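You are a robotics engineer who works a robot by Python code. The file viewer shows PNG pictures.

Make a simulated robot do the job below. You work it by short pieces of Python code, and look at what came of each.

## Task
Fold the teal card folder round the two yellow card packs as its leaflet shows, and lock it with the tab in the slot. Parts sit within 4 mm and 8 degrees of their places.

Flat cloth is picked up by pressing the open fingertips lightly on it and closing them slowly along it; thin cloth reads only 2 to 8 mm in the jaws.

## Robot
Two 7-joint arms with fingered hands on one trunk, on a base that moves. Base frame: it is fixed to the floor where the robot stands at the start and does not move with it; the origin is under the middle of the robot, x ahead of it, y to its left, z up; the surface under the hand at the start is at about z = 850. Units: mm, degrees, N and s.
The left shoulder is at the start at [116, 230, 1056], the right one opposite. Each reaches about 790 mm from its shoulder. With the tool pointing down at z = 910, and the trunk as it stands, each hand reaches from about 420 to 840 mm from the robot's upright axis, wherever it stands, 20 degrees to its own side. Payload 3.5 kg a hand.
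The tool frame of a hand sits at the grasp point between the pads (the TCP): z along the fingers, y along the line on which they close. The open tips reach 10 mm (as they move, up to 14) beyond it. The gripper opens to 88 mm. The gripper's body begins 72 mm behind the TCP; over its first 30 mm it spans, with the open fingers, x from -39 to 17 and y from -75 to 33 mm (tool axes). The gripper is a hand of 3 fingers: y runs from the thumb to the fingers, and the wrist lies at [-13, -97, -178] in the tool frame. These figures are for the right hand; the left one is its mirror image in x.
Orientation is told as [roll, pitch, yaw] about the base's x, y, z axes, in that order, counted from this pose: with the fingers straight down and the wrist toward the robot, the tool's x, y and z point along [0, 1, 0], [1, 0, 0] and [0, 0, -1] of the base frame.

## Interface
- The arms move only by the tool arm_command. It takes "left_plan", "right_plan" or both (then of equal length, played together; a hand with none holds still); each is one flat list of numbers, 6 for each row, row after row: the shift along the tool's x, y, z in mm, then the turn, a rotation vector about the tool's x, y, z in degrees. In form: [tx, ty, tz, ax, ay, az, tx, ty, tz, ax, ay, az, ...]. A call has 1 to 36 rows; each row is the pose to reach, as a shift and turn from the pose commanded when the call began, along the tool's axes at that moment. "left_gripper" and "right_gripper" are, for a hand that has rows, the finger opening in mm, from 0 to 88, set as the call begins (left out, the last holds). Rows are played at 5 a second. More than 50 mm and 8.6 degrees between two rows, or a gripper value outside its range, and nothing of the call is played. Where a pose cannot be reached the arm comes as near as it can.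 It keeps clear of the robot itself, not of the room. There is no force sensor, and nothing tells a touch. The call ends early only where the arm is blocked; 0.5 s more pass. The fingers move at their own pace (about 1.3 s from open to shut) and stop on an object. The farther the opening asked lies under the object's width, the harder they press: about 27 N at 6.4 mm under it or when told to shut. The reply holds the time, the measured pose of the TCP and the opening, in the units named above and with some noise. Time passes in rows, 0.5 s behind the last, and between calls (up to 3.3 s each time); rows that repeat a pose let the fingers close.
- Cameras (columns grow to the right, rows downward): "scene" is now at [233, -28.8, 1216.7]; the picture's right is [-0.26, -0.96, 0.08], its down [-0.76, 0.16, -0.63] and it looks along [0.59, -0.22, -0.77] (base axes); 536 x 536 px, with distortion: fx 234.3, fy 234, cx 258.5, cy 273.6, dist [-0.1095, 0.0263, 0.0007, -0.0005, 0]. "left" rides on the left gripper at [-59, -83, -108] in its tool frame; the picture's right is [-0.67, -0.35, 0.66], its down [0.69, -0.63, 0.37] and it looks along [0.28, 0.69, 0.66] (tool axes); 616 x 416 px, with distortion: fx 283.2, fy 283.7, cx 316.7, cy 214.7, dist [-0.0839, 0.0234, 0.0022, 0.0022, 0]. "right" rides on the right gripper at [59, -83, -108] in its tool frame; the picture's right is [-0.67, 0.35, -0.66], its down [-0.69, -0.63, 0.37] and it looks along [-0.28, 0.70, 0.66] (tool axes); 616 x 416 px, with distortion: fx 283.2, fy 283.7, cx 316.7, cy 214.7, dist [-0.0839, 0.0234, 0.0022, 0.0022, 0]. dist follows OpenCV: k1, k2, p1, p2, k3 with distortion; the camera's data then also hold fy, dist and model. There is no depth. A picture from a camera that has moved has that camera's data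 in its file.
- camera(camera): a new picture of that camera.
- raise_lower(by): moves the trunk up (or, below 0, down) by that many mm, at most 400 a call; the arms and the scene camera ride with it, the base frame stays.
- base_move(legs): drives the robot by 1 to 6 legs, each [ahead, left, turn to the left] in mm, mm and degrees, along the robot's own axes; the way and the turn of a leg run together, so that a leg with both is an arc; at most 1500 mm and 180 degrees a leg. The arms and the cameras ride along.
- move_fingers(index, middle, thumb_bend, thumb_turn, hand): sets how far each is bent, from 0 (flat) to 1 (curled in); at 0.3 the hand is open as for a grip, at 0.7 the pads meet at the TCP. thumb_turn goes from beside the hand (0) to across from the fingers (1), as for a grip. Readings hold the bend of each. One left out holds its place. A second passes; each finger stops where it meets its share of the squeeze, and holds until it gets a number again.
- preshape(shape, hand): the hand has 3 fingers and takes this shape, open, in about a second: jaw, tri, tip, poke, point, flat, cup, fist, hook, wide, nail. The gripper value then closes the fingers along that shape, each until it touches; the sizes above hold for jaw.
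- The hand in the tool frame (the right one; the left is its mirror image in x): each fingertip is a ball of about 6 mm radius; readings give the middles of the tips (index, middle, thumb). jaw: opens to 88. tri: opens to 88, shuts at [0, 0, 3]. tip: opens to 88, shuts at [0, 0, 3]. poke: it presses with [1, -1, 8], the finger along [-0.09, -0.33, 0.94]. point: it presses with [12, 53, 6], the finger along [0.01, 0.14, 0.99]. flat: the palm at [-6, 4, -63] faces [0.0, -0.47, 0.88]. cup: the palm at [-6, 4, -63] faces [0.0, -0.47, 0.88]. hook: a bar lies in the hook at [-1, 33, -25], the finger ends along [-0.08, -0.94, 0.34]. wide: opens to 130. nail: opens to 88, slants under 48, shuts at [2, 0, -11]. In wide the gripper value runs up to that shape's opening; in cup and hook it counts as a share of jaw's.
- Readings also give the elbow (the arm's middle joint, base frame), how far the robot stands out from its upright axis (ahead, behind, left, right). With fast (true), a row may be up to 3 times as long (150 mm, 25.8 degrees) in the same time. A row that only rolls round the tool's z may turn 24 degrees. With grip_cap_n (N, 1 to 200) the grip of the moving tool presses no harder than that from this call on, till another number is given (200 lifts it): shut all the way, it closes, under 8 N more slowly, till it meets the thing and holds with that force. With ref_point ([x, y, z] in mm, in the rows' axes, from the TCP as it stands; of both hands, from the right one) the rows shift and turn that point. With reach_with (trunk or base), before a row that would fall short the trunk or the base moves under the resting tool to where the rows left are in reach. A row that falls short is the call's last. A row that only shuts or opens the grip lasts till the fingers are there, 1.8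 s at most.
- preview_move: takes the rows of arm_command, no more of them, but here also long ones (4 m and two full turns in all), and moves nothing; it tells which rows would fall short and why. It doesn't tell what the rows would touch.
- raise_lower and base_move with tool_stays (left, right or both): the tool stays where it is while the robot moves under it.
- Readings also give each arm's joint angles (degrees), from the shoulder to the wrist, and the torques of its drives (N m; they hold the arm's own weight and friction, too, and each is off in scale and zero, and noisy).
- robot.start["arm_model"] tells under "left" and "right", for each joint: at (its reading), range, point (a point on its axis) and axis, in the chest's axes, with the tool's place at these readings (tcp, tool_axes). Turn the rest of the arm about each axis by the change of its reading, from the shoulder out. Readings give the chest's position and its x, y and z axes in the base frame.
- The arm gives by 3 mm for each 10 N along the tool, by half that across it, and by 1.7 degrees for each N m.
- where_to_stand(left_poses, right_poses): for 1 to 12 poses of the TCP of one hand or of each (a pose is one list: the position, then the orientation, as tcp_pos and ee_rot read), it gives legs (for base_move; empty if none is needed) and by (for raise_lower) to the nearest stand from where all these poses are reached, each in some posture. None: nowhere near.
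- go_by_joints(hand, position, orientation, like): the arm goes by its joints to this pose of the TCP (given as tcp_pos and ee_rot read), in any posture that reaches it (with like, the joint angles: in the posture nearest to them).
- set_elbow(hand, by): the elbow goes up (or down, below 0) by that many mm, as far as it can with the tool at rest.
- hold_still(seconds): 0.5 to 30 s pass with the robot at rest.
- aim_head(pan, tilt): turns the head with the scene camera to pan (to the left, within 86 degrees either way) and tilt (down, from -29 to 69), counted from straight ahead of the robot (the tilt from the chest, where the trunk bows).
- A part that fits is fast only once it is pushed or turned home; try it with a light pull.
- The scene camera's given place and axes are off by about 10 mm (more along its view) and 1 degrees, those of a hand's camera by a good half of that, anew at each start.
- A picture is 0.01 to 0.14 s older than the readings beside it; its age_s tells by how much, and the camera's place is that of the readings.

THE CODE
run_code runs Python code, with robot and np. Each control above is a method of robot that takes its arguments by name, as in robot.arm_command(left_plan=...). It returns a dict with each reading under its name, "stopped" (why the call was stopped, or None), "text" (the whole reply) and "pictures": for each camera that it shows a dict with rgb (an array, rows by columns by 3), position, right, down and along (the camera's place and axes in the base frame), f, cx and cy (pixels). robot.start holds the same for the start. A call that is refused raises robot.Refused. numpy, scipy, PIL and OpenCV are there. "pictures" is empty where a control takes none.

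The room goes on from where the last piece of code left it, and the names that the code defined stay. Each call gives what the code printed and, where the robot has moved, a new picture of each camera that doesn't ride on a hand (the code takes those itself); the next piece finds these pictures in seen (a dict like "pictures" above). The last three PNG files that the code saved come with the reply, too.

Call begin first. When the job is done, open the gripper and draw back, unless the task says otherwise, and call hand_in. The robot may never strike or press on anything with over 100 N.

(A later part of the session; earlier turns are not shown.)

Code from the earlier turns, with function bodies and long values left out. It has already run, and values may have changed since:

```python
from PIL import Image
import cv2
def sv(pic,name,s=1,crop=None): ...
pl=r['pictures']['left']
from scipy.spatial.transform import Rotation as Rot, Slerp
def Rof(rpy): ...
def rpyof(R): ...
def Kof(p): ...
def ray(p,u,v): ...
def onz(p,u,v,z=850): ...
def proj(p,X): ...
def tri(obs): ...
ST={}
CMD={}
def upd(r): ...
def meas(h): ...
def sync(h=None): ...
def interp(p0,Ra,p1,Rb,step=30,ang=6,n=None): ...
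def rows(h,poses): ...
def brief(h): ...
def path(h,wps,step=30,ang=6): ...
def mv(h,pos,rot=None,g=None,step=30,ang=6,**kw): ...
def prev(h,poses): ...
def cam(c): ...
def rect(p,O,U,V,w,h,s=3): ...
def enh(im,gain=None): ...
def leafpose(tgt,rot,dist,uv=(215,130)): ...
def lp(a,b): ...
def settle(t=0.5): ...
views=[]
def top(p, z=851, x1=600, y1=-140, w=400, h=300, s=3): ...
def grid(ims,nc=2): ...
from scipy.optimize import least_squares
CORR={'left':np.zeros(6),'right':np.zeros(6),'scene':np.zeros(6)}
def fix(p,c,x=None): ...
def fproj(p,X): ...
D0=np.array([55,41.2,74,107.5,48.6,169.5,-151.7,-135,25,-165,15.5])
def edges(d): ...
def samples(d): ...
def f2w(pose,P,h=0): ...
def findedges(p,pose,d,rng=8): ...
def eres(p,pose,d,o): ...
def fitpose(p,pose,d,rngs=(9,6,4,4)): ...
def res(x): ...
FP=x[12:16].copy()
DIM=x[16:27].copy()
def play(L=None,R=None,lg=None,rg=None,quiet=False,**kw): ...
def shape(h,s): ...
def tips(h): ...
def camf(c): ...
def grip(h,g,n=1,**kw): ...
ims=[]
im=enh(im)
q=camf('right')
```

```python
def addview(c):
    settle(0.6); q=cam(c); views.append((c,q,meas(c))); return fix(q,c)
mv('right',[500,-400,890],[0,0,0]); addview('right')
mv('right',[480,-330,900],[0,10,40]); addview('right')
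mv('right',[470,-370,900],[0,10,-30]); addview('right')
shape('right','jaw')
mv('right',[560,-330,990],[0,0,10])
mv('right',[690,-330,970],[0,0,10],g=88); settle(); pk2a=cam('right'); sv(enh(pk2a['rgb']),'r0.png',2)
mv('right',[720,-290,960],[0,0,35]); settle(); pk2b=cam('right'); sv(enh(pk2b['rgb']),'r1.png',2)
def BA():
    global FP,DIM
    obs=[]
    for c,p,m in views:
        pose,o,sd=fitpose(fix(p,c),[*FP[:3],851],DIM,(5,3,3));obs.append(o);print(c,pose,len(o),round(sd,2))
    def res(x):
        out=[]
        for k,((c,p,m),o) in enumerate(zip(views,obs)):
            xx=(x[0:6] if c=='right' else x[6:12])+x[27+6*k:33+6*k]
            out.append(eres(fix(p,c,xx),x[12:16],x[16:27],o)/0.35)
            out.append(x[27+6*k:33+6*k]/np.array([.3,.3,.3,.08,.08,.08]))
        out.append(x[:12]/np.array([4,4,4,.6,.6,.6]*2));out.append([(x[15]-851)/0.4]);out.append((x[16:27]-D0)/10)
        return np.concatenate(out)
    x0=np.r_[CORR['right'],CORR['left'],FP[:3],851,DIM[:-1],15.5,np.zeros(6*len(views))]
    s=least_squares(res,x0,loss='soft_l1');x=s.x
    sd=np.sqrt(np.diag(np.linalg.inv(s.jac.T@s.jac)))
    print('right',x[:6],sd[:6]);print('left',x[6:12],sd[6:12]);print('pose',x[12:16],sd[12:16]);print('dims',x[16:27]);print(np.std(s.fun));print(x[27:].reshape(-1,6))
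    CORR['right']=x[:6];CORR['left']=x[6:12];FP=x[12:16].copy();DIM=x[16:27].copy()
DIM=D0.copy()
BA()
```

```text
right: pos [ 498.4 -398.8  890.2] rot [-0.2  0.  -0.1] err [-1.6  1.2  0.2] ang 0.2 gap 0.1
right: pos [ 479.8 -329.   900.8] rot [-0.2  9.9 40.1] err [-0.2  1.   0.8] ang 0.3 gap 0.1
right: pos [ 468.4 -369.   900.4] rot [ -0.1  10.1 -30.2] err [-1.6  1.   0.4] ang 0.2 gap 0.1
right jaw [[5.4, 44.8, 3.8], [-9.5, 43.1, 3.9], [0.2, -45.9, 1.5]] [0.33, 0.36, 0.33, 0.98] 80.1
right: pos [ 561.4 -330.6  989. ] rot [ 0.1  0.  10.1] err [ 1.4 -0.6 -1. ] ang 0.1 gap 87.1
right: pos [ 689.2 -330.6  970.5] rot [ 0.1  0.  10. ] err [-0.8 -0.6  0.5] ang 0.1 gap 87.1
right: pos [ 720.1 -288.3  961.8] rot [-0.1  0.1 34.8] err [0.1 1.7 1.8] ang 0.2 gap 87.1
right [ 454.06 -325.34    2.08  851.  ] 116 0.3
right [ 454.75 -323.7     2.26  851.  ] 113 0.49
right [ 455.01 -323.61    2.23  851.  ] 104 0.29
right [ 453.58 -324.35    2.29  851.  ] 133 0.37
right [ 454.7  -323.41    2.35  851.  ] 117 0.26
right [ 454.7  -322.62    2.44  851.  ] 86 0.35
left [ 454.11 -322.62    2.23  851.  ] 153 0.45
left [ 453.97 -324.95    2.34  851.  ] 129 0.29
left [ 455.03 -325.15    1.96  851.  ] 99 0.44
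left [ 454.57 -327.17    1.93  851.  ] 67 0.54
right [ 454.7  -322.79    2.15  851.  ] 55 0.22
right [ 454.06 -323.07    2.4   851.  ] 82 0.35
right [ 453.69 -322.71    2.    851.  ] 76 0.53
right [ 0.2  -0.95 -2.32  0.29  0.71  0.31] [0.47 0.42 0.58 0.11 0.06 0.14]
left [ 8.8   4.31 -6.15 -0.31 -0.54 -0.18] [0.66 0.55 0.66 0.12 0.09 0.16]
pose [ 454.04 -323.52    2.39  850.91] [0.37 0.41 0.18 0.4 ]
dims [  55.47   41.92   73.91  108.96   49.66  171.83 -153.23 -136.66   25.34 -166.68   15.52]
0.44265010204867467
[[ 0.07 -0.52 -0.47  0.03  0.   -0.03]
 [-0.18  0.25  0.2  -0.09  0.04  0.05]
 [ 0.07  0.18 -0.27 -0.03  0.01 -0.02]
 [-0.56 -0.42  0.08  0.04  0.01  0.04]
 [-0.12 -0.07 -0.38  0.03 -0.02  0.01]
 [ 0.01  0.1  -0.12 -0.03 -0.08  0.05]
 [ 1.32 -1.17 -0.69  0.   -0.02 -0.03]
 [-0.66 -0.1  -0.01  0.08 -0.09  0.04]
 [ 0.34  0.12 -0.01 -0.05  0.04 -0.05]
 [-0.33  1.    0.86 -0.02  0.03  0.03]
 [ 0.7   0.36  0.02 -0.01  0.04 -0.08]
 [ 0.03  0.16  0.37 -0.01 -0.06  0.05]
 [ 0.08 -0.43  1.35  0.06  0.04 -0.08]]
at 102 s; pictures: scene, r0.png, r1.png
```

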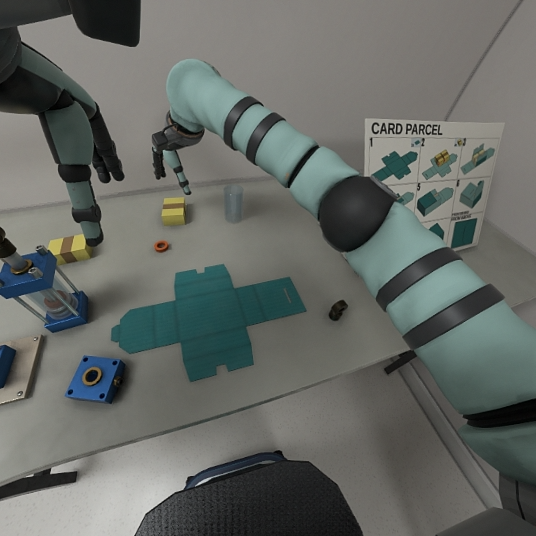

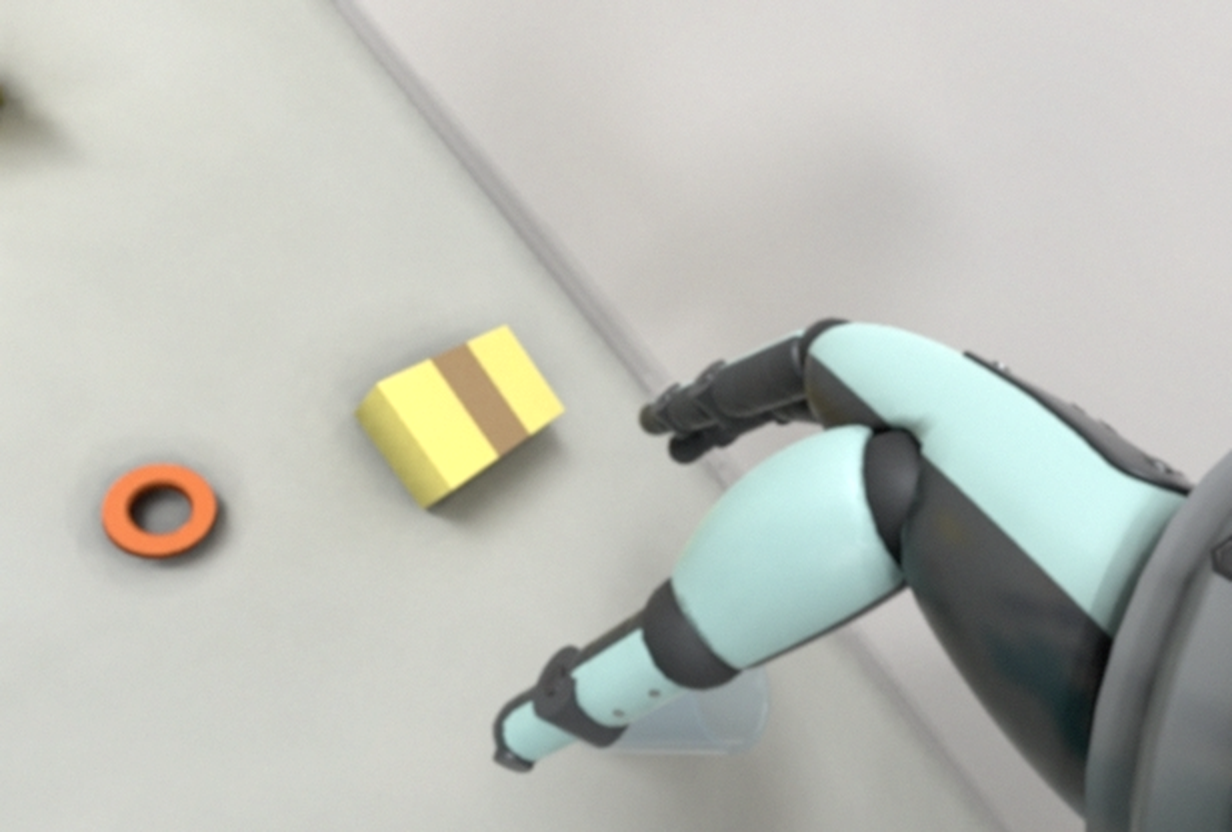

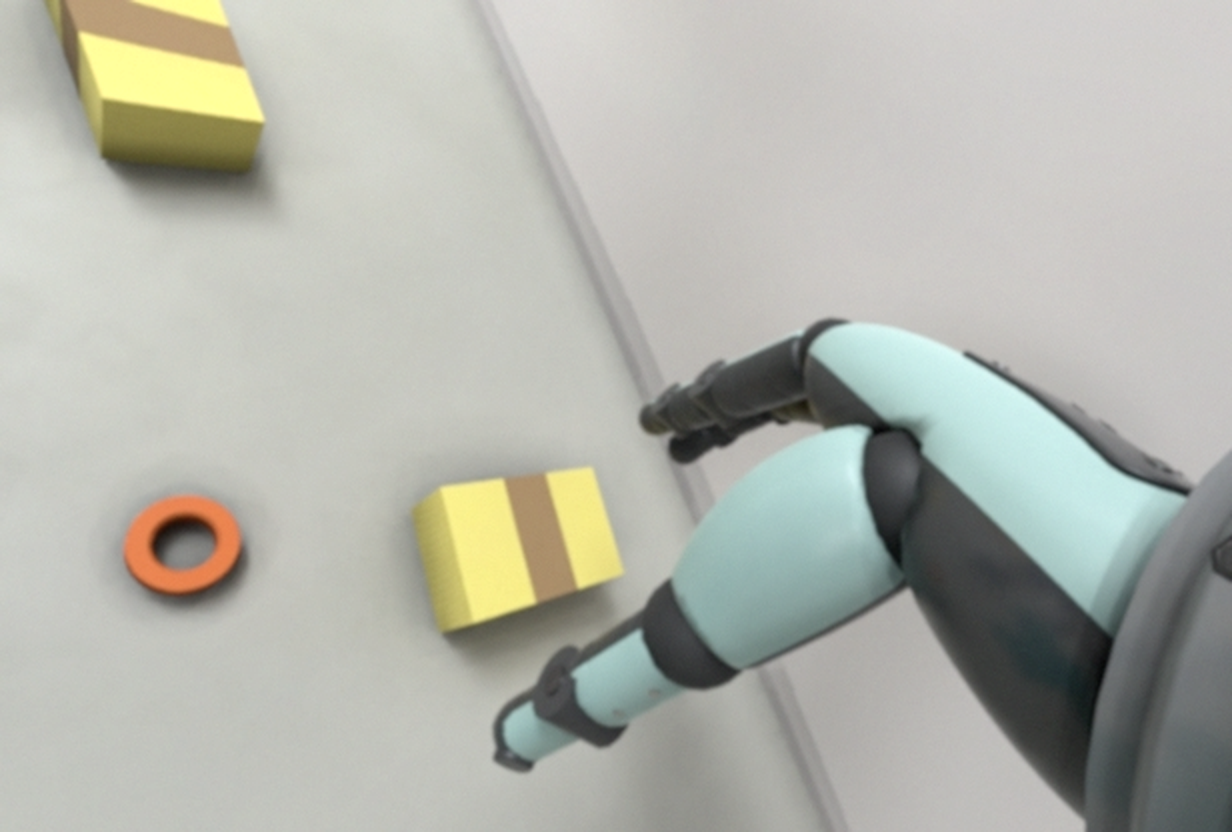

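```python
def boxc(x,sa,sb,sz,z0=850):
    cx,cy,th,L,W,H=x;th=np.radians(th)
    return np.array([cx,cy,z0])+sa*L/2*np.array([np.cos(th),np.sin(th),0])+sb*W/2*np.array([-np.sin(th),np.cos(th),0])+[0,0,sz*H]
def fitbox(obs,x0,fixd=None,z0=850):
    def res(x):
        o=[(fproj(p,boxc(x,*c,z0))[0]-(np.array(uv)+.5)/s+.5) for p,s,pts in obs for c,uv in pts]
        if fixd is not None: o.append((x[3:]-fixd)*10)
        return np.concatenate(o)
    s=least_squares(res,x0);print(s.x,np.std(s.fun));return s.x
qa,qb=fix(pk2a,'right'),fix(pk2b,'right')
PK2=fitbox([(qa,2,[((-1,1,1),(378,383)),((1,1,1),(506,324)),((1,-1,1),(566,409)),((-1,-1,1),(449,490)),((-1,1,0),(356,411)),((-1,-1,0),(426,509))]),
 (qb,2,[((-1,1,1),(441,488)),((1,1,1),(593,467)),((1,-1,1),(624,573)),((-1,-1,1),(472,624)),((-1,1,0),(413,510)),((-1,-1,0),(444,632))])],[740,-280,0,78,48,30])
ql=fix(pl,'left')
PK1=fitbox([(qb,2,[((-1,1,1),(263,122)),((-1,-1,1),(102,98)),((-1,1,0),(250,170)),((-1,-1,0),(103,157))]) if False else (qb,2,[((-1,-1,1),(263,122)),((-1,1,1),(102,98)),((-1,-1,0),(250,170)),((-1,1,0),(103,157))])],[640,-53,90,78,48,30],fixd=PK2[3:])
print([onz(ql,u/2,v/2,850+PK2[5]) for u,v in [(739,339),(808,259),(856,289),(784,367)]])
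```

```text
[ 757.38 -276.57   -4.54   78.28   51.01   26.06] 0.6338403882550923
[661.81 -49.43  96.31  78.28  51.    26.08] 0.8157019464005516
[array([687.29, -10.84, 876.06]), array([695.  , -86.91, 876.06]), array([641.77, -90.35, 876.06]), array([636.45, -20.9 , 876.06])]
at 102 s; pictures: none, as the robot has not moved
```

```python
def show(c,name=None,s=2,pts=None,crop=None):
    q=camf(c);im=enh(q['rgb'])
    im=Image.fromarray(im)
    x0,y0=(crop[:2] if crop else (0,0))
    if crop: im=im.crop(crop)
    im=np.array(im.resize((int(im.width*s),int(im.height*s)),Image.BICUBIC))
    if pts is not None:
        for t in fproj(q,np.array(pts)): cv2.circle(im,(int((t[0]+.5-x0)*s),int((t[1]+.5-y0)*s)),2,(255,0,0),-1)
    Image.fromarray(im).save(name or c[0]+'.png');return q
shape('right','wide')
mv('right',[757,-275,920],[0,0,-4.5],g=102); grip('right',102,3)
mv('right',[757.5,-276,890],[0,0,-4.5],step=10)
q=show('right',pts=[boxc(PK2,a,b,c) for a in(-1,1) for b in(-1,1) for c in(0,1)]+list(tips('right')))
print(tips('right'))
```

```text
right wide [[4.6, 70.6, -12.0], [-9.8, 67.8, -8.7], [-0.3, -69.6, -11.7]] [0.14, 0.18, 0.0, 1.0] 128.8
EXTRA ['right hand out of reach, approached as far as the arm can: row 6 (row 6: the arm is stretched; short by 5.0 mm and 3.0 degrees)']
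right: pos [ 749.4 -276.   930.6] rot [0.1 0.1 3.8] err [-7.6 -1.  10.6] ang 8.3 gap 101.4
right gap 101.4 [[5.4, 56.7, -2.1], [-10.1, 57.0, 0.1], [0.0, -56.7, -2.0]] [0.26, 0.26, 0.05, 0.98]
right: pos [ 749.  -278.5  899.9] rot [0.  0.1 3.8] err [-8.5 -2.5  9.9] ang 8.3 gap 101.4
[[ 805.22 -269.35  901.9 ]
 [ 806.54 -284.8   899.7 ]
 [ 692.43 -282.26  902.  ]]
at 107 s; pictures: scene, r.png
```

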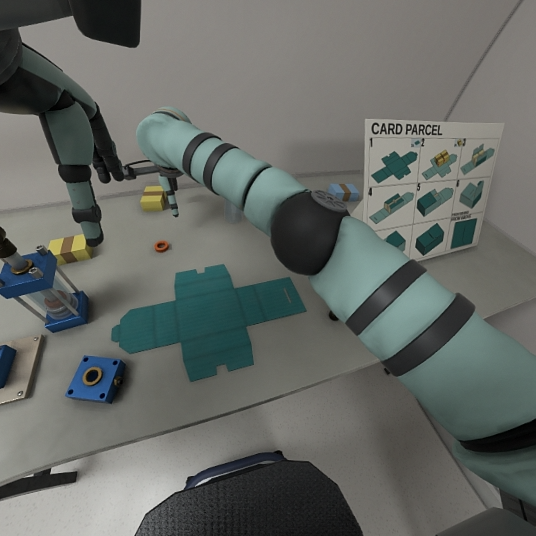

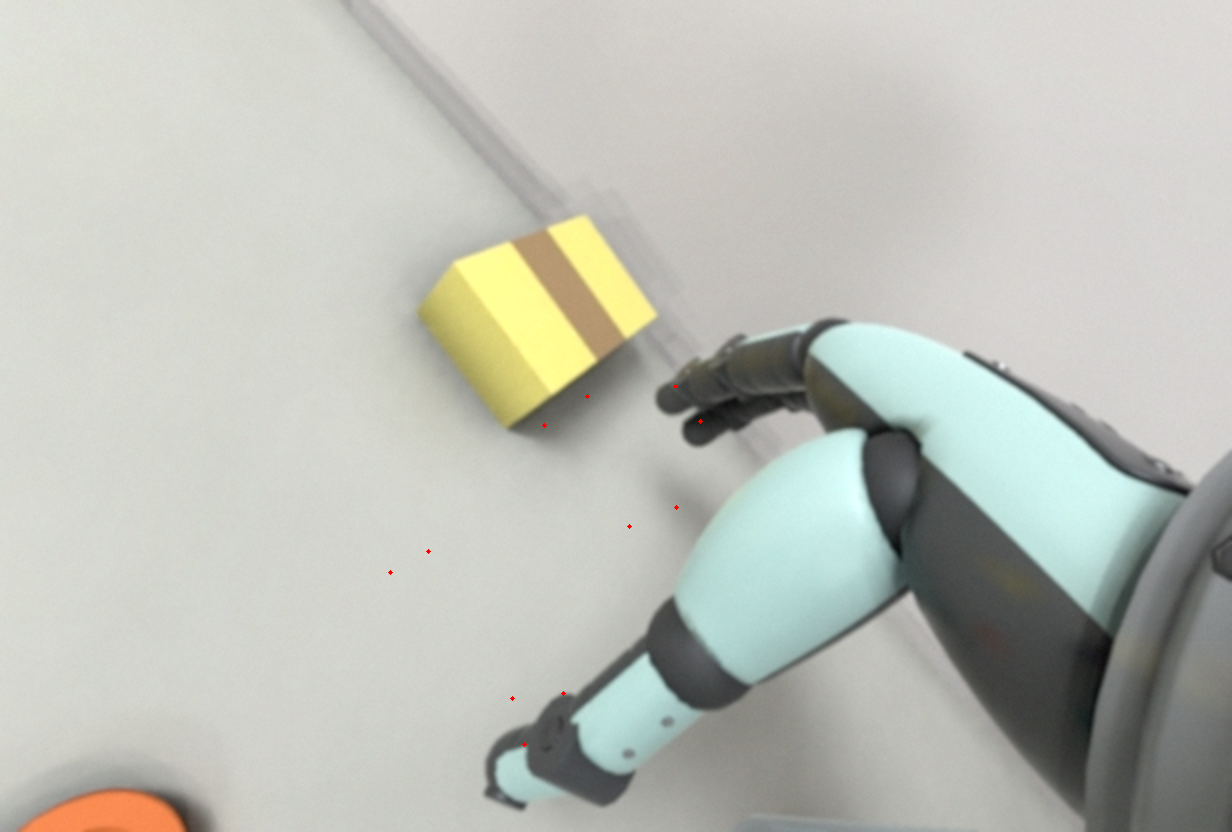

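```python
def play(L=None,R=None,lg=None,rg=None,quiet=False,check=True,**kw):
    n=max(len(L or []),len(R or []))
    if L: L=list(L)+[L[-1]]*(n-len(L))
    if R: R=list(R)+[R[-1]]*(n-len(R))
    for i in range(0,n,36):
        a={}
        if L: a['left_plan']=rows('left',L[i:i+36])
        if R: a['right_plan']=rows('right',R[i:i+36])
        if check:
            t=robot.preview_move(**a)['text']
            if 'every row is in reach' not in t: print(t); raise RuntimeError('preview short')
        a.update(kw)
        if L and lg is not None and i==0: a['left_gripper']=lg
        if R and rg is not None and i==0: a['right_gripper']=rg
        r=upd(robot.arm_command(**a))
        if L: CMD['left']=(np.array(L[i:i+36][-1][0],float),L[i:i+36][-1][1])
        if R: CMD['right']=(np.array(R[i:i+36][-1][0],float),R[i:i+36][-1][1])
        extra=[l for l in r['text'].split('\n') if not any(l.startswith(k) for k in('time_s','left_','right_','trunk travel','robot x','stands out','chest','head pan','left joints allow','right joints allow'))]
        if extra: print('EXTRA',extra)
        if r['stopped'] or any('out of reach' in e for e in extra):
            print('STOPPED',r['stopped'])
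            if L: print(brief('left')); sync('left')
            if R: print(brief('right')); sync('right')
            raise RuntimeError('stopped')
    if not quiet:
        if L: print(brief('left'))
        if R: print(brief('right'))
    return True
pk2c=q
settle(1); print(ST['text']); sync('right')
mv('right',[735,-278,960],[0,0,4]); settle(1)
pk2d=show('right')
PK2n=fitbox([(pk2c,2,[((-1,1,1),(456,263)),((1,1,1),(585,215)),((1,-1,1),(658,314)),((-1,-1,1),(553,394)),((-1,1,0),(417,311)),((-1,-1,0),(508,428))])],[800,-240,0,78,48,30],fixd=PK2[3:])
```

```text
time_s: 108.2
left_tcp_pos: [440.7, -248.1, 1099.1]
left_ee_rot: [-0.1, 0.1, -0.1]
left_finger_gap: 87.7
left_shape: jaw
left_bend: [0.3, 0.3, 0.3, 0.97]
left_fingertips: [[-4.6, 48.9, 2.1], [8.9, 49.8, 3.3], [-0.1, -50.5, 1.3]]
left_joint angles: [140.1, 62.2, -73.7, 118.2, 134.0, -114.5, 125.5]
left_joint torques: [6.5, 1.8, 4.87, -4.23, -0.38, -0.05, -0.03]
left_elbow: [318.2, 45.8, 1241.2]
right_tcp_pos: [749.1, -278.4, 899.8]
right_ee_rot: [0.0, 0.1, 3.8]
right_finger_gap: 101.4
right_shape: wide
right_bend: [0.26, 0.26, 0.05, 0.98]
right_fingertips: [[5.4, 56.7, -2.1], [-10.1, 57.0, 0.1], [0.0, -56.7, -2.0]]
right_joint angles: [109.7, 9.1, -58.2, 24.5, 76.8, -77.4, 58.7]
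right_joint torques: [17.53, 5.22, 2.59, 0.91, -0.08, 0.14, 0.08]
right_elbow: [405.4, -447.0, 1054.4]
trunk travel left (down, up): [-125.0, 330.0]
robot x, y, heading: [0.2, -309.2, -0.3]
stands out: [819.0, 237.0, 420.0, 308.0]
chest position: [59.1, -311.4, 1037.7]
chest axes: [[0.9582, -0.0043, -0.2861], [0.0042, 1.0, -0.0008], [0.2861, -0.0005, 0.9582]]
head pan, tilt: [-15.0, 35.0]
right: pos [ 732.9 -278.1  958.5] rot [-0.2 -0.2  4. ] err [-2.1 -0.1 -1.5] ang 0.3 gap 101.4
[ 828.46 -225.     -7.42   78.28   51.01   26.1 ] 0.834761272459176
at 111 s; pictures: scene, r.png
```

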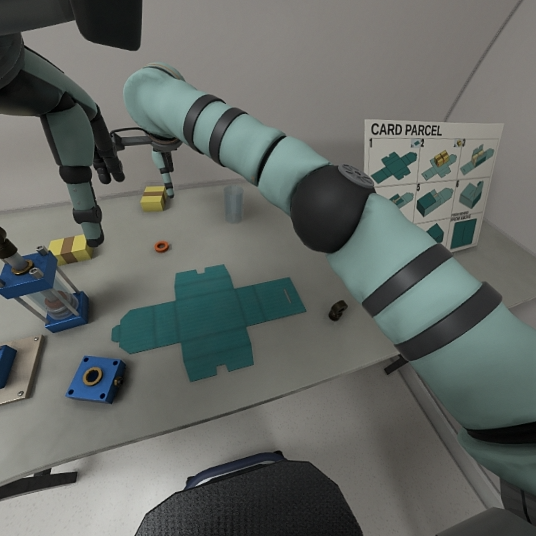

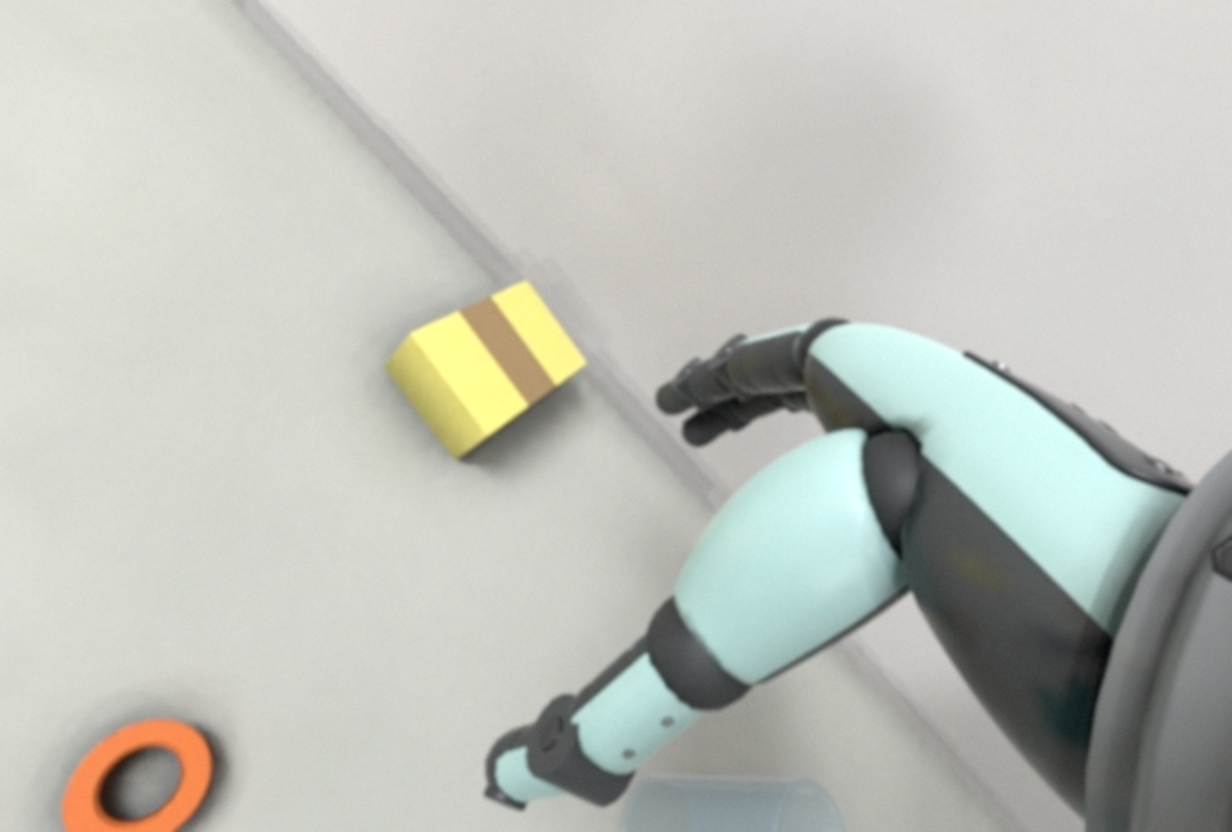

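```python
for u,v in [(238,5),(400,180),(680,475),(985,825),(252,0),(420,175)]: print(onz(pk2d,u/2,v/2))
for u,v in [(338,5),(450,140),(520,215)]: print('c',onz(pk2c,u/2,v/2))
PK2=fitbox([(pk2c,2,[((-1,1,1),(456,263)),((1,1,1),(585,215)),((1,-1,1),(658,314)),((-1,-1,1),(553,394)),((-1,1,0),(417,311)),((-1,-1,0),(508,428))]),
 (pk2d,2,[((-1,1,1),(413,333)),((1,1,1),(527,280)),((1,-1,1),(587,362)),((-1,-1,1),(484,436)),((-1,1,0),(385,365)),((-1,-1,0),(460,460))])],PK2n)
print('ring',onz(pk2d,140/2,785/2,855),onz(qa,160/2,510/2,855))
for rot in ([0,0,82.6],[0,0,-7.4],[0,-20,-7.4]):
    print(rot,robot.where_to_stand(right_poses=[[828,-225,868,*rot],[828,-225,930,*rot]])['text'])
print(robot.where_to_stand(left_poses=[[828,-225,868,0,0,-97.4],[828,-225,930,0,0,-97.4]])['text'])
```

```text
[874.36 -11.6  850.  ]
[ 878.08 -121.65  850.  ]
[ 890.31 -349.2   850.  ]
[ 888.08 -761.96  850.  ]
[884.44  -9.01 850.  ]
[ 892.62 -123.04  850.  ]
c [871.62 -73.09 850.  ]
c [ 868.9  -142.83  850.  ]
c [ 871.68 -184.89  850.  ]
[ 826.86 -224.83   -7.69   77.15   50.78   28.13] 0.7268403815127226
ring [ 639.52 -242.85  855.  ] [ 641.01 -242.96  855.  ]
[0, 0, 82.6] legs: [[150.0, 0.0, 0.0], [0.0, 0.0, 60.0]]
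by: 100.0
[0, 0, -7.4] legs: [[150.0, 225.0, 0.0]]
by: 0.0
[0, -20, -7.4] legs: [[150.0, 150.0, 0.0]]
by: 0.0
legs: [[75.0, 150.0, 0.0], [0.0, 0.0, -60.0]]
by: 0.0
at 111 s; pictures: scene
```

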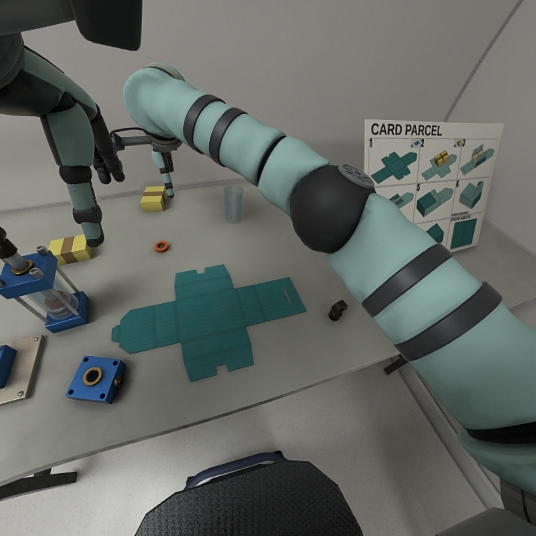

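```python
play(L=path('left',[([400,-20,1140],[0,0,0])]),R=path('right',[([560,-380,1020],[0,0,10])]))
r=upd(robot.base_move(legs=[[70,60,0]])); print(r['stopped'],r['robot x, y, heading'],r['stands out']); settle(1); sync()
def Rtilt(yaw,tx=0,ty=0):
    # yaw about base z, then turns about the tool's own x and y axes
    return Rof([0,0,yaw])@Rot.from_euler('XY',[tx,ty],degrees=True).as_matrix()
for ty in(-25,-35,-45):
    R=Rtilt(82.3,0,ty); print(ty,R[:,2])
    P=path('right',[([700,-260,980],Rtilt(60,0,ty/2)),([815,-223.5,920],R),([822,-224,868],R)])
    print(robot.preview_move(right_plan=rows('right',P))['text'])
```

```text
left: pos [ 400.1  -20.7 1139.6] rot [-0.1  0.1 -0.1] err [ 0.1 -0.7 -0.4] ang 0.2 gap 87.7
right: pos [ 559.7 -380.6 1019.8] rot [-0.1 -0.1 10. ] err [-0.3 -0.6 -0.2] ang 0.1 gap 101.4
None [72.1, -247.9, -0.0] [630.0, 256.0, 577.0, 424.0]
-25 [ 0.42 -0.06 -0.91]
every row is in reach
right fingertips at the last pose, as now bent (base frame): [[825.0, -168.0, 868.0], [840.0, -169.0, 872.0], [815.0, -281.0, 870.0]]
-35 [ 0.57 -0.08 -0.82]
every row is in reach
right fingertips at the last pose, as now bent (base frame): [[825.0, -168.0, 867.0], [839.0, -169.0, 874.0], [815.0, -280.0, 870.0]]
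-45 [ 0.7  -0.09 -0.71]
every row is in reach
right fingertips at the last pose, as now bent (base frame): [[826.0, -168.0, 866.0], [838.0, -169.0, 875.0], [814.0, -280.0, 870.0]]
at 116 s; pictures: scene
```

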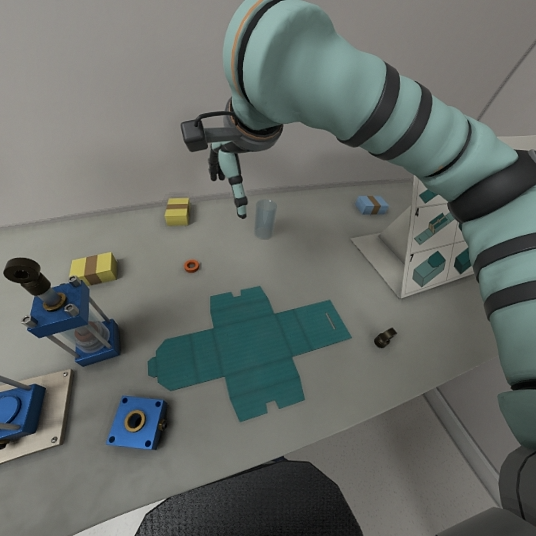

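```python
shape('right','jaw')
Rg=Rtilt(82.3,0,-25)
play(R=path('right',[([700,-260,990],Rtilt(60,0,-12)),([810,-223,915],Rg)]),rg=78); settle(1); print(brief('right'))
q=show('right',pts=[boxc(PK2,a,b,c) for a in(-1,1) for b in(-1,1) for c in(0,1)]+list(tips('right')))
```

```text
right jaw [[5.2, 49.9, 1.7], [-9.8, 50.6, 2.8], [0.4, -50.0, 0.3]] [0.31, 0.3, 0.37, 0.98] 79.8
right: pos [ 809.7 -225.9  915.6] rot [-24.9   0.4  82.5] err [-0.3 -2.9  0.6] ang 0.5 gap 77.1
right: pos [ 810.4 -226.8  914.8] rot [-25.1   0.3  82.3] err [ 0.4 -3.8 -0.2] ang 0.3 gap 77.1
at 122 s; pictures: scene, r.png
```

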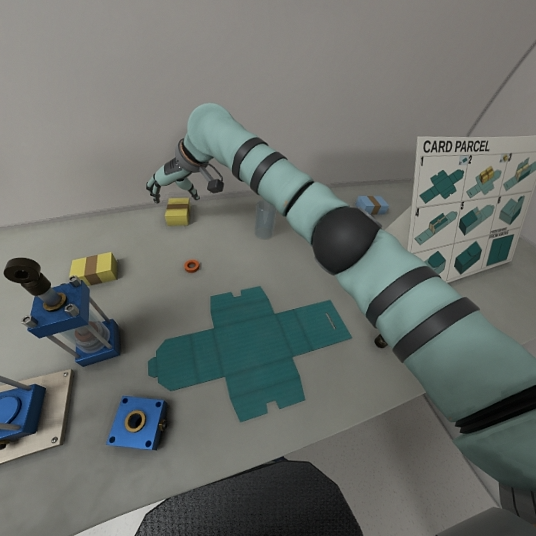

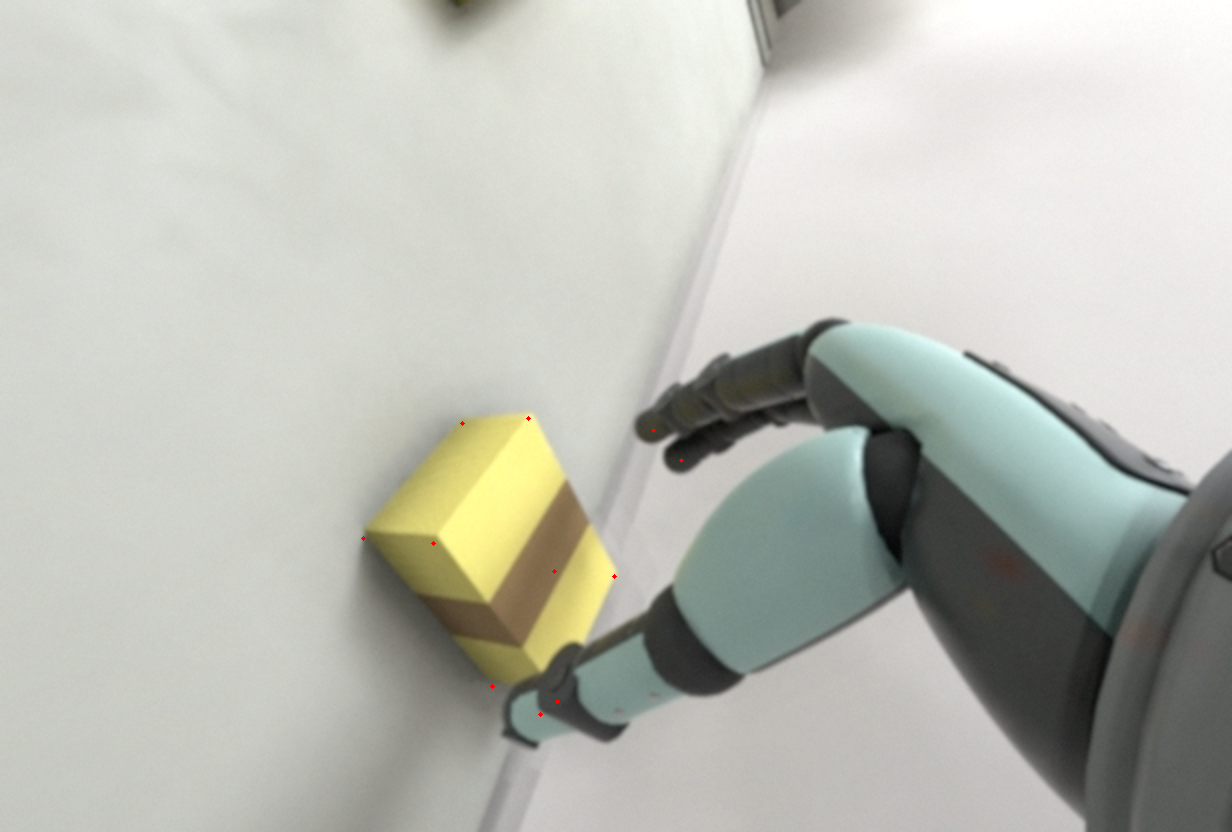

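```python
def trim(h,n=1):
    # free air only: take out the standing error between aim and reading
    for _ in range(n):
        p,R=meas(h);pc,Rc=CMD[h];CMD[h]=(p,R)
        P=[(pc,Rc)]*2
        play(L=P,quiet=True,check=False) if h=='left' else play(R=P,quiet=True,check=False)
    print('trim',brief(h))
mv('right',[824,-223,892],Rg,step=12); trim('right')
mv('right',[826,-223,867],Rg,step=8)
grip('right',0,8,grip_cap_n=12); print(brief('right'))
mv('right',[820,-223,900],Rg,step=8); print(ST['right_fingertips'])
q=show('right')
```

```text
right: pos [ 824.3 -224.5  892.7] rot [-25.1   0.3  82.3] err [ 0.3 -1.5  0.7] ang 0.3 gap 77.1
trim right: pos [ 824.8 -222.6  890.7] rot [-25.   -0.3  82.3] err [ 0.8  0.4 -1.3] ang 0.3 gap 77.1
right: pos [ 828.3 -221.   866.4] rot [-25.   -0.3  82.3] err [ 2.3  2.  -0.6] ang 0.3 gap 77.1
right gap 44.8 [[6.0, 27.8, 4.2], [-9.9, 29.2, 3.2], [-0.5, -28.8, 2.4]] [0.5, 0.5, 0.49, 1.0]
right: pos [ 828.2 -220.7  866.7] rot [-25.   -0.3  82.3] err [ 2.2  2.3 -0.3] ang 0.3 gap 44.8
right: pos [ 820.8 -221.9  899.7] rot [-25.   -0.2  82.3] err [ 0.8  1.1 -0.3] ang 0.2 gap 44.7
[[6.0, 27.8, 4.2], [-9.3, 28.1, 3.2], [-0.5, -28.8, 2.4]]
at 129 s; pictures: scene, r.png
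```

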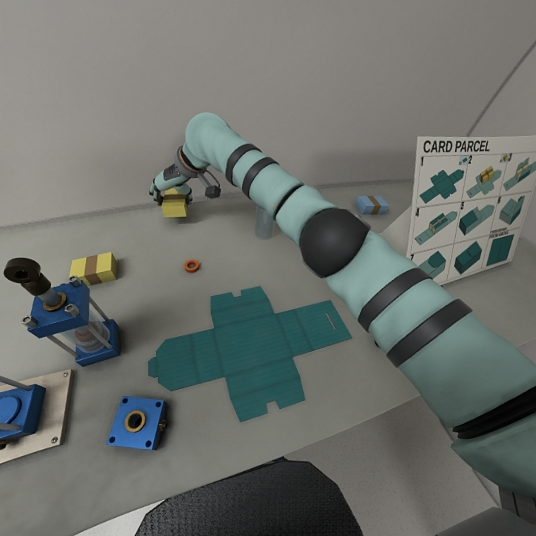

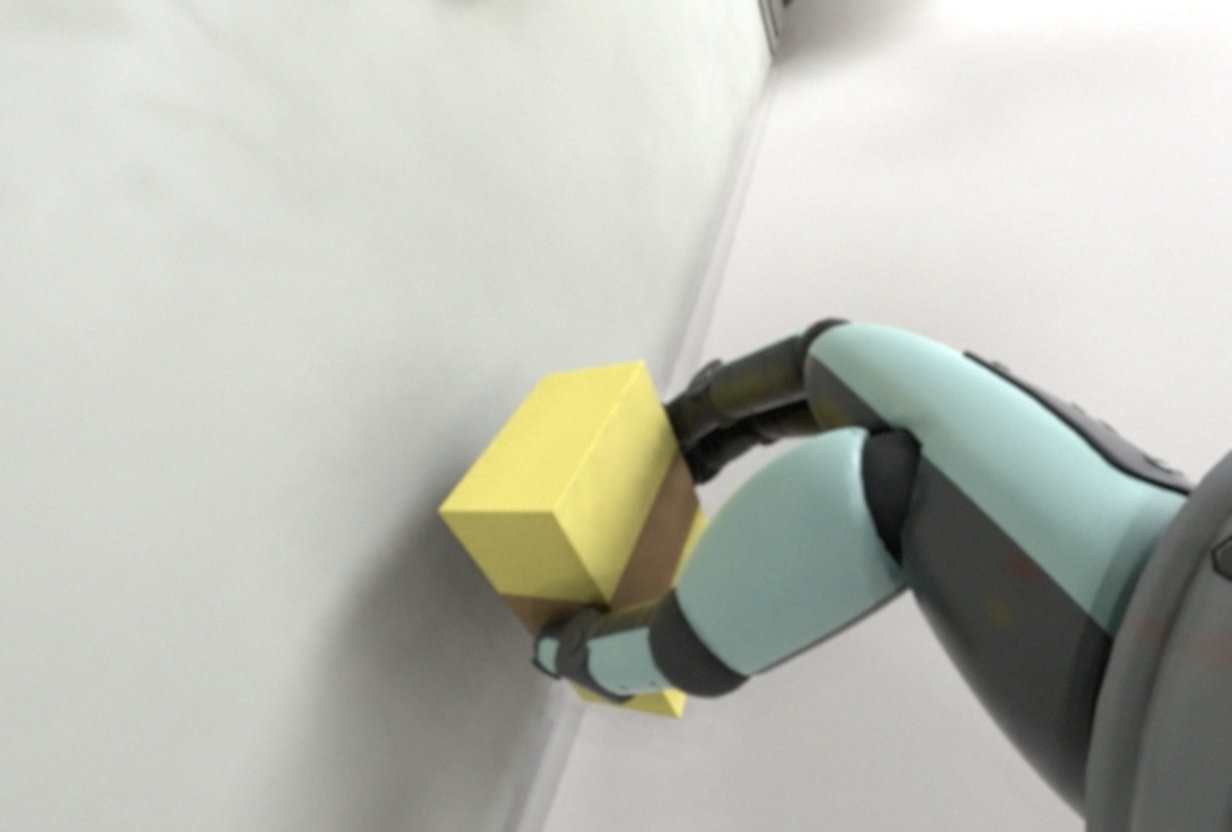

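```python
inhand=[(q,meas('right'))]
play(R=path('right',[([790,-225,950],Rg),([650,-300,980],Rg)],step=25))
shape('left','wide')
play(L=path('left',[([560,40,1120],[0,0,-40]),([655,-20,1050],[0,0,-83.7]),([660,-45,950],[0,0,-83.7])]),lg=102)
settle(1); print(brief('left'),ST['left_elbow'])
q=show('left',pts=[boxc(PK1,a,b,c) for a in(-1,1) for b in(-1,1) for c in(0,1)]+list(tips('left')))
```

```text
right: pos [ 650.3 -298.9  980.6] rot [-25.   -0.3  82.3] err [0.3 1.1 0.6] ang 0.3 gap 44.7
left wide [[-4.1, 70.4, -11.1], [9.0, 68.2, -9.4], [0.0, -70.2, -11.9]] [0.13, 0.17, 0.0, 1.0] 126.3
left: pos [664.  -39.3 948.1] rot [  0.    0.2 -83.5] err [ 4.   5.7 -1.9] ang 0.3 gap 103.0
left: pos [664.  -39.4 948.2] rot [  0.    0.2 -83.5] err [ 4.   5.6 -1.8] ang 0.3 gap 103.0 [406.9, 187.9, 1085.0]
at 139 s; pictures: scene, l.png
```

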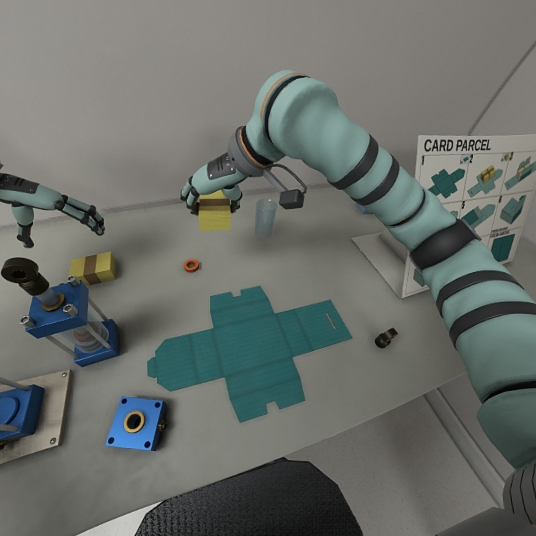

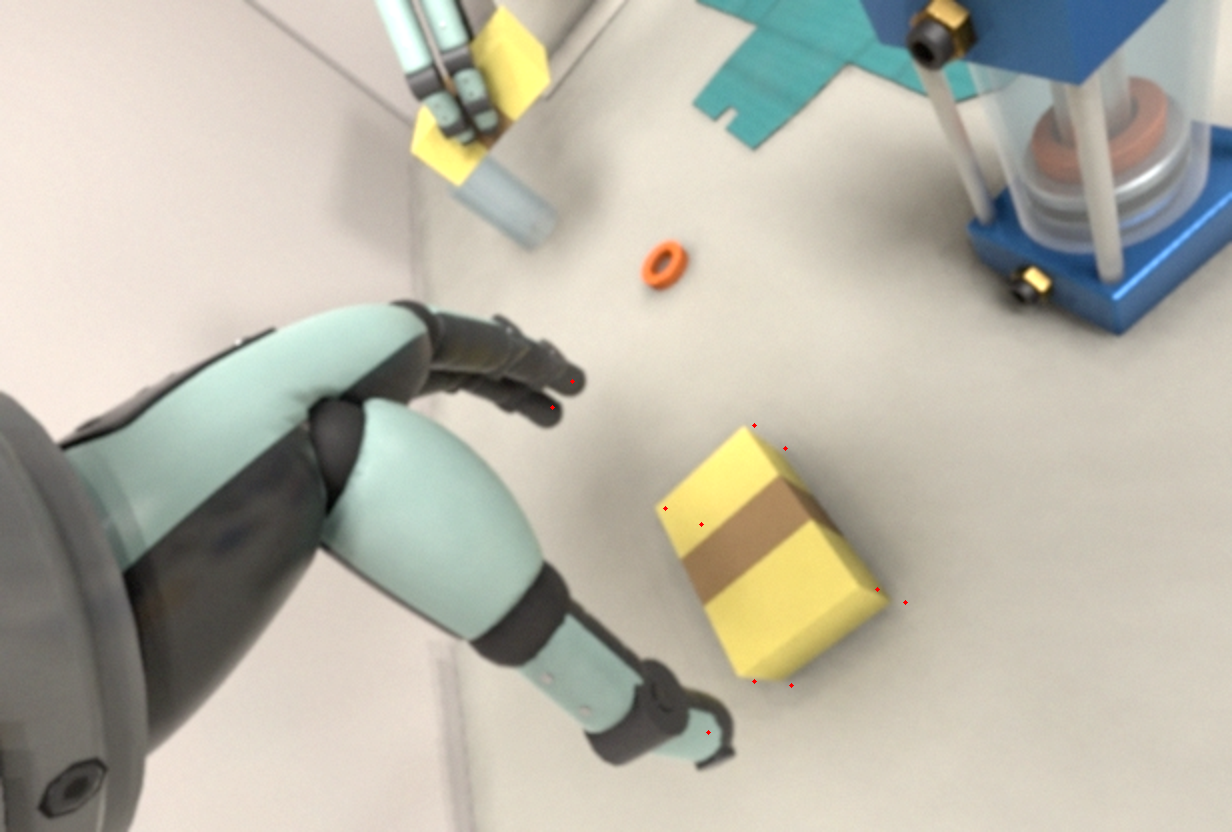

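```python
PK1=fitbox([(q,2,[((-1,1,1),(746,425)),((-1,-1,1),(655,509)),((1,-1,1),(738,674)),((1,1,1),(863,587)),((1,1,0),(890,600)),((1,-1,0),(776,682))]),
 (fix(pk2b,'right'),2,[((-1,-1,1),(263,122)),((-1,1,1),(102,98)),((-1,-1,0),(250,170)),((-1,1,0),(103,157))])],PK1)
trim('left')
Rl=Rof([0,0,PK1[2]-180])
c=np.array([PK1[0],PK1[1],0])-2*Rl[:,0]
mv('left',c+[0,0,900],Rl,step=15); trim('left')
q=show('left',pts=[boxc(PK1,a,b,c_) for a in(-1,1) for b in(-1,1) for c_ in(0,1)]+list(tips('left')))
print(tips('left'))
```

```text
[663.9  -51.26  94.45  75.54  51.05  28.24] 1.2550641750957758
trim left: pos [660.3 -46.8 950.1] rot [  0.    0.2 -83.5] err [ 0.3 -1.8  0.1] ang 0.3 gap 103.0
left: pos [658.9 -53.9 899.9] rot [  0.2   0.2 -85.9] err [-3.01 -2.48 -0.1 ] ang 0.5 gap 103.0
trim left: pos [661.7 -52.4 901.5] rot [  0.   -0.2 -85.3] err [-0.21 -0.98  1.5 ] ang 0.3 gap 103.0
[[ 661.85 -107.97  903.99]
 [ 674.32 -108.25  901.7 ]
 [ 657.65    5.37  903.6 ]]
at 142 s; pictures: scene, l.png
```

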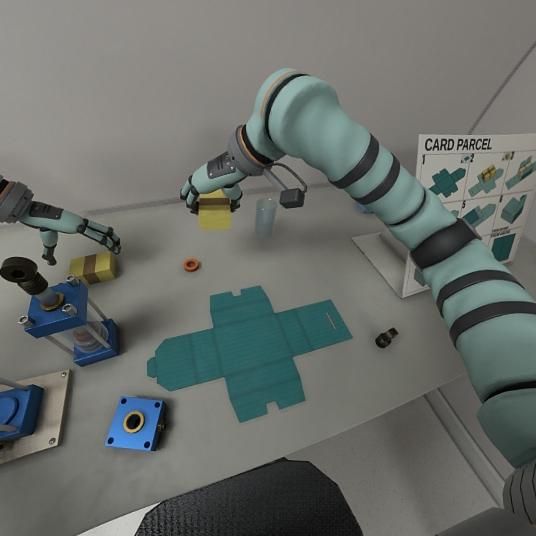

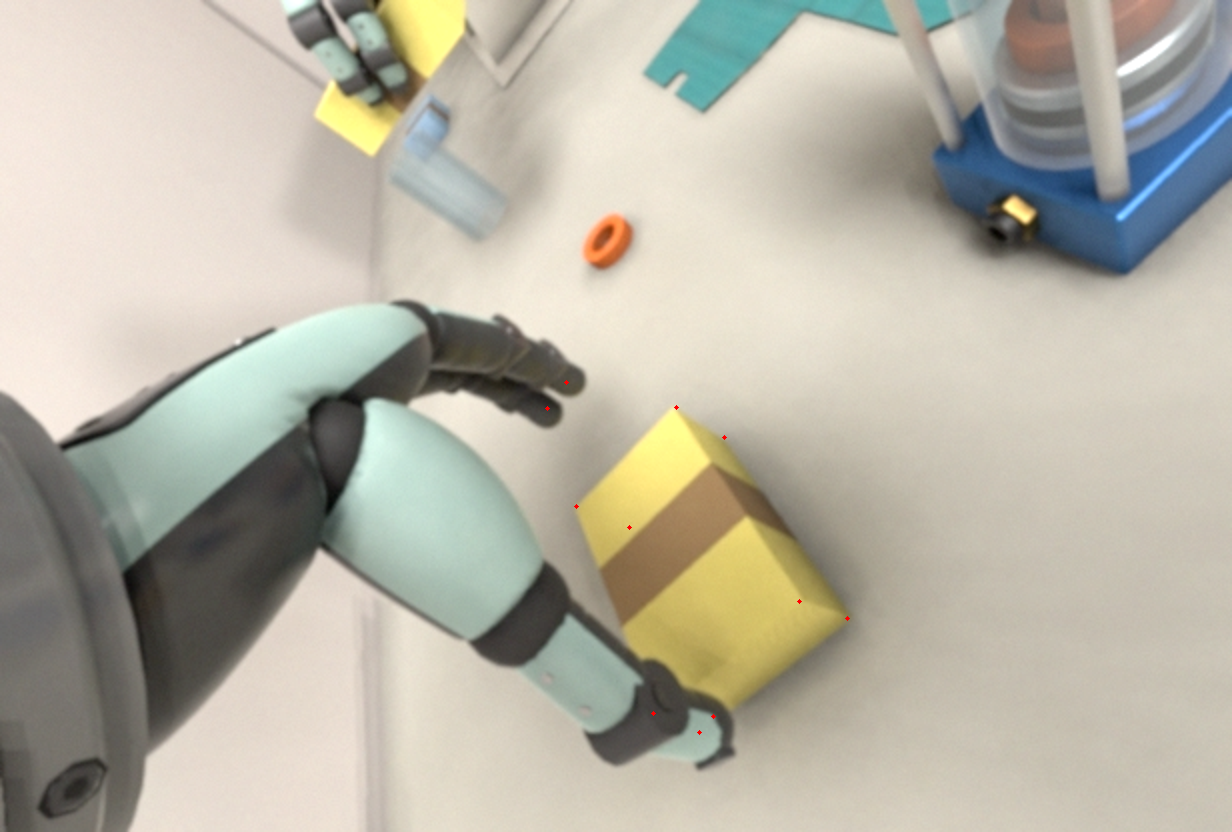

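```python
mv('left',c+[0,0,866],Rl,step=8)
grip('left',0,8,grip_cap_n=12); print(brief('left'))
mv('left',c+[0,0,900],Rl,step=8); print(ST['left_fingertips'])
q=show('left'); inhandL=[(q,meas('left'))]
mv('left',c+[0,10,1080],Rl,step=25)
```

```text
left: pos [661.6 -52.8 867.9] rot [  0.   -0.2 -85.3] err [-0.31 -1.38  1.9 ] ang 0.3 gap 103.0
left gap 80.4 [[-5.2, 41.0, 4.0], [9.9, 38.9, 3.7], [0.8, -47.0, 1.9]] [0.38, 0.4, 0.33, 0.98]
left: pos [661.5 -52.2 868.9] rot [ -0.1  -0.3 -85.3] err [-0.41 -0.78  2.9 ] ang 0.4 gap 80.4
left: pos [660.7 -51.9 901.1] rot [ -0.3  -0.4 -85.4] err [-1.21 -0.48  1.1 ] ang 0.5 gap 77.2
[[-5.2, 41.0, 4.0], [9.0, 39.9, 3.2], [0.6, -47.8, 2.2]]
left: pos [ 661.9  -39.7 1081.3] rot [ -0.3  -0.4 -85.3] err [-0.01  1.72  1.3 ] ang 0.6 gap 81.0
at 149 s; pictures: scene, l.png
```

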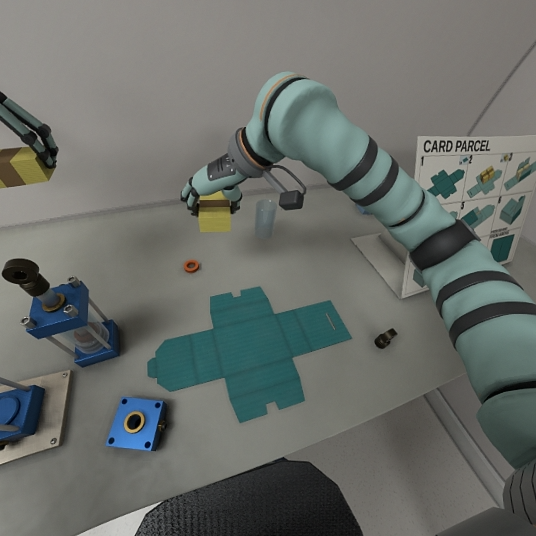

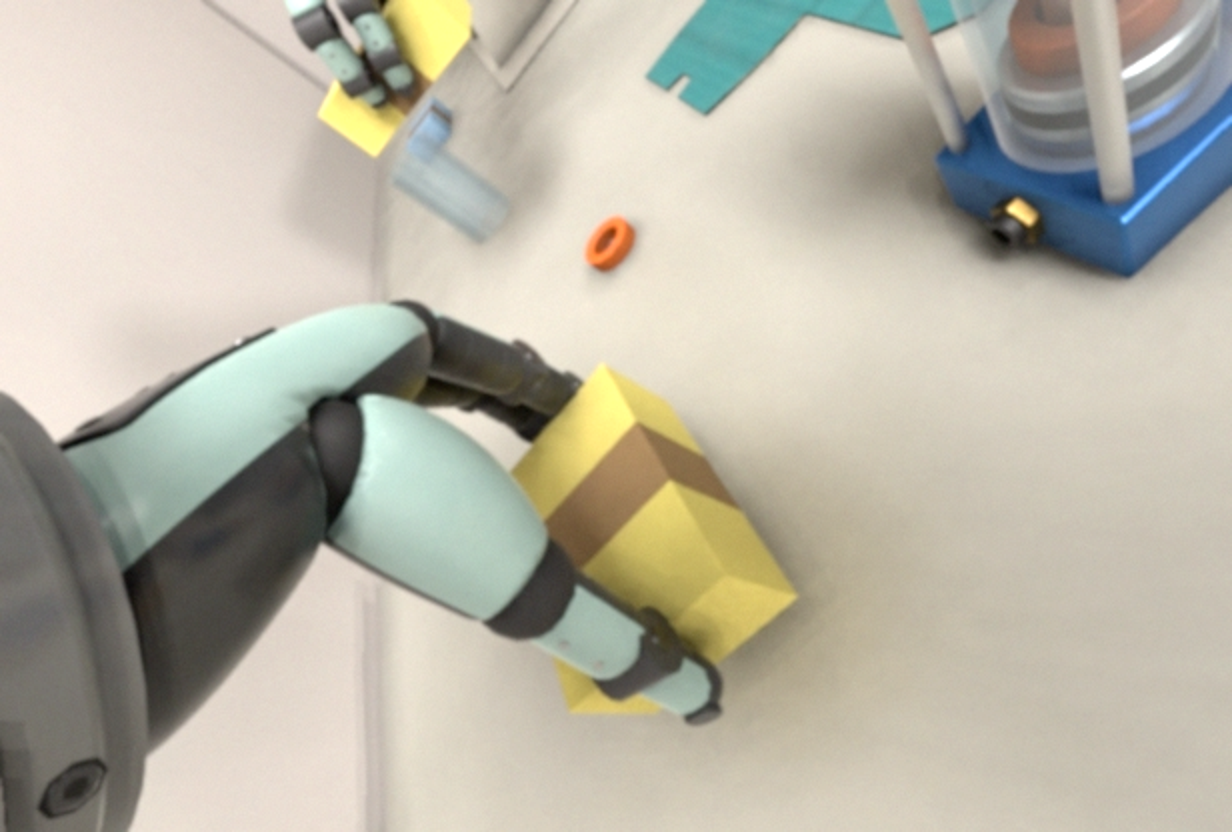

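```python
play(L=path('left',[([670,-20,1110],[0,0,-60])]),R=path('right',[([690,-290,985],Rg)]))
r=upd(robot.base_move(legs=[[-160,-75,0]])); print(r['stopped'],r['robot x, y, heading'],r['stands out']); settle(1); sync()
r=upd(robot.aim_head(pan=0,tilt=35))
Rp=Rtilt(92.4,0,-25)
tgt=f2w(FP,[[28.3,0]])[0];print(tgt)
mv('right',[tgt[0]-5,tgt[1],915],Rp,step=20); settle(); trim('right')
q=show('right'); print(ST['right_fingertips'],ST['right_joint angles'])
```

```text
left: pos [ 670.7  -19.6 1110.6] rot [ -0.2  -0.2 -59.4] err [0.7 0.4 0.6] ang 0.7 gap 73.4
right: pos [ 689.1 -288.9  985.2] rot [-25.   -0.3  82.3] err [-0.9  1.1  0.2] ang 0.3 gap 44.8
None [-91.8, -324.0, 0.1] [641.0, 252.0, 486.0, 414.0]
[ 455.22 -351.8   850.91]
right: pos [ 447.1 -351.8  915.1] rot [-25.2  -0.2  92.1] err [-3.12  0.    0.1 ] ang 0.4 gap 43.8
trim right: pos [ 451.9 -351.9  914.6] rot [-25.1   0.   92.8] err [ 1.68 -0.1  -0.4 ] ang 0.4 gap 43.9
[[4.9, 28.3, 3.6], [-9.1, 28.8, 3.6], [-0.3, -30.6, 2.9]] [77.4, 46.5, -38.9, 111.0, 98.8, -85.2, -3.5]
at 157 s; pictures: scene, r.png
```

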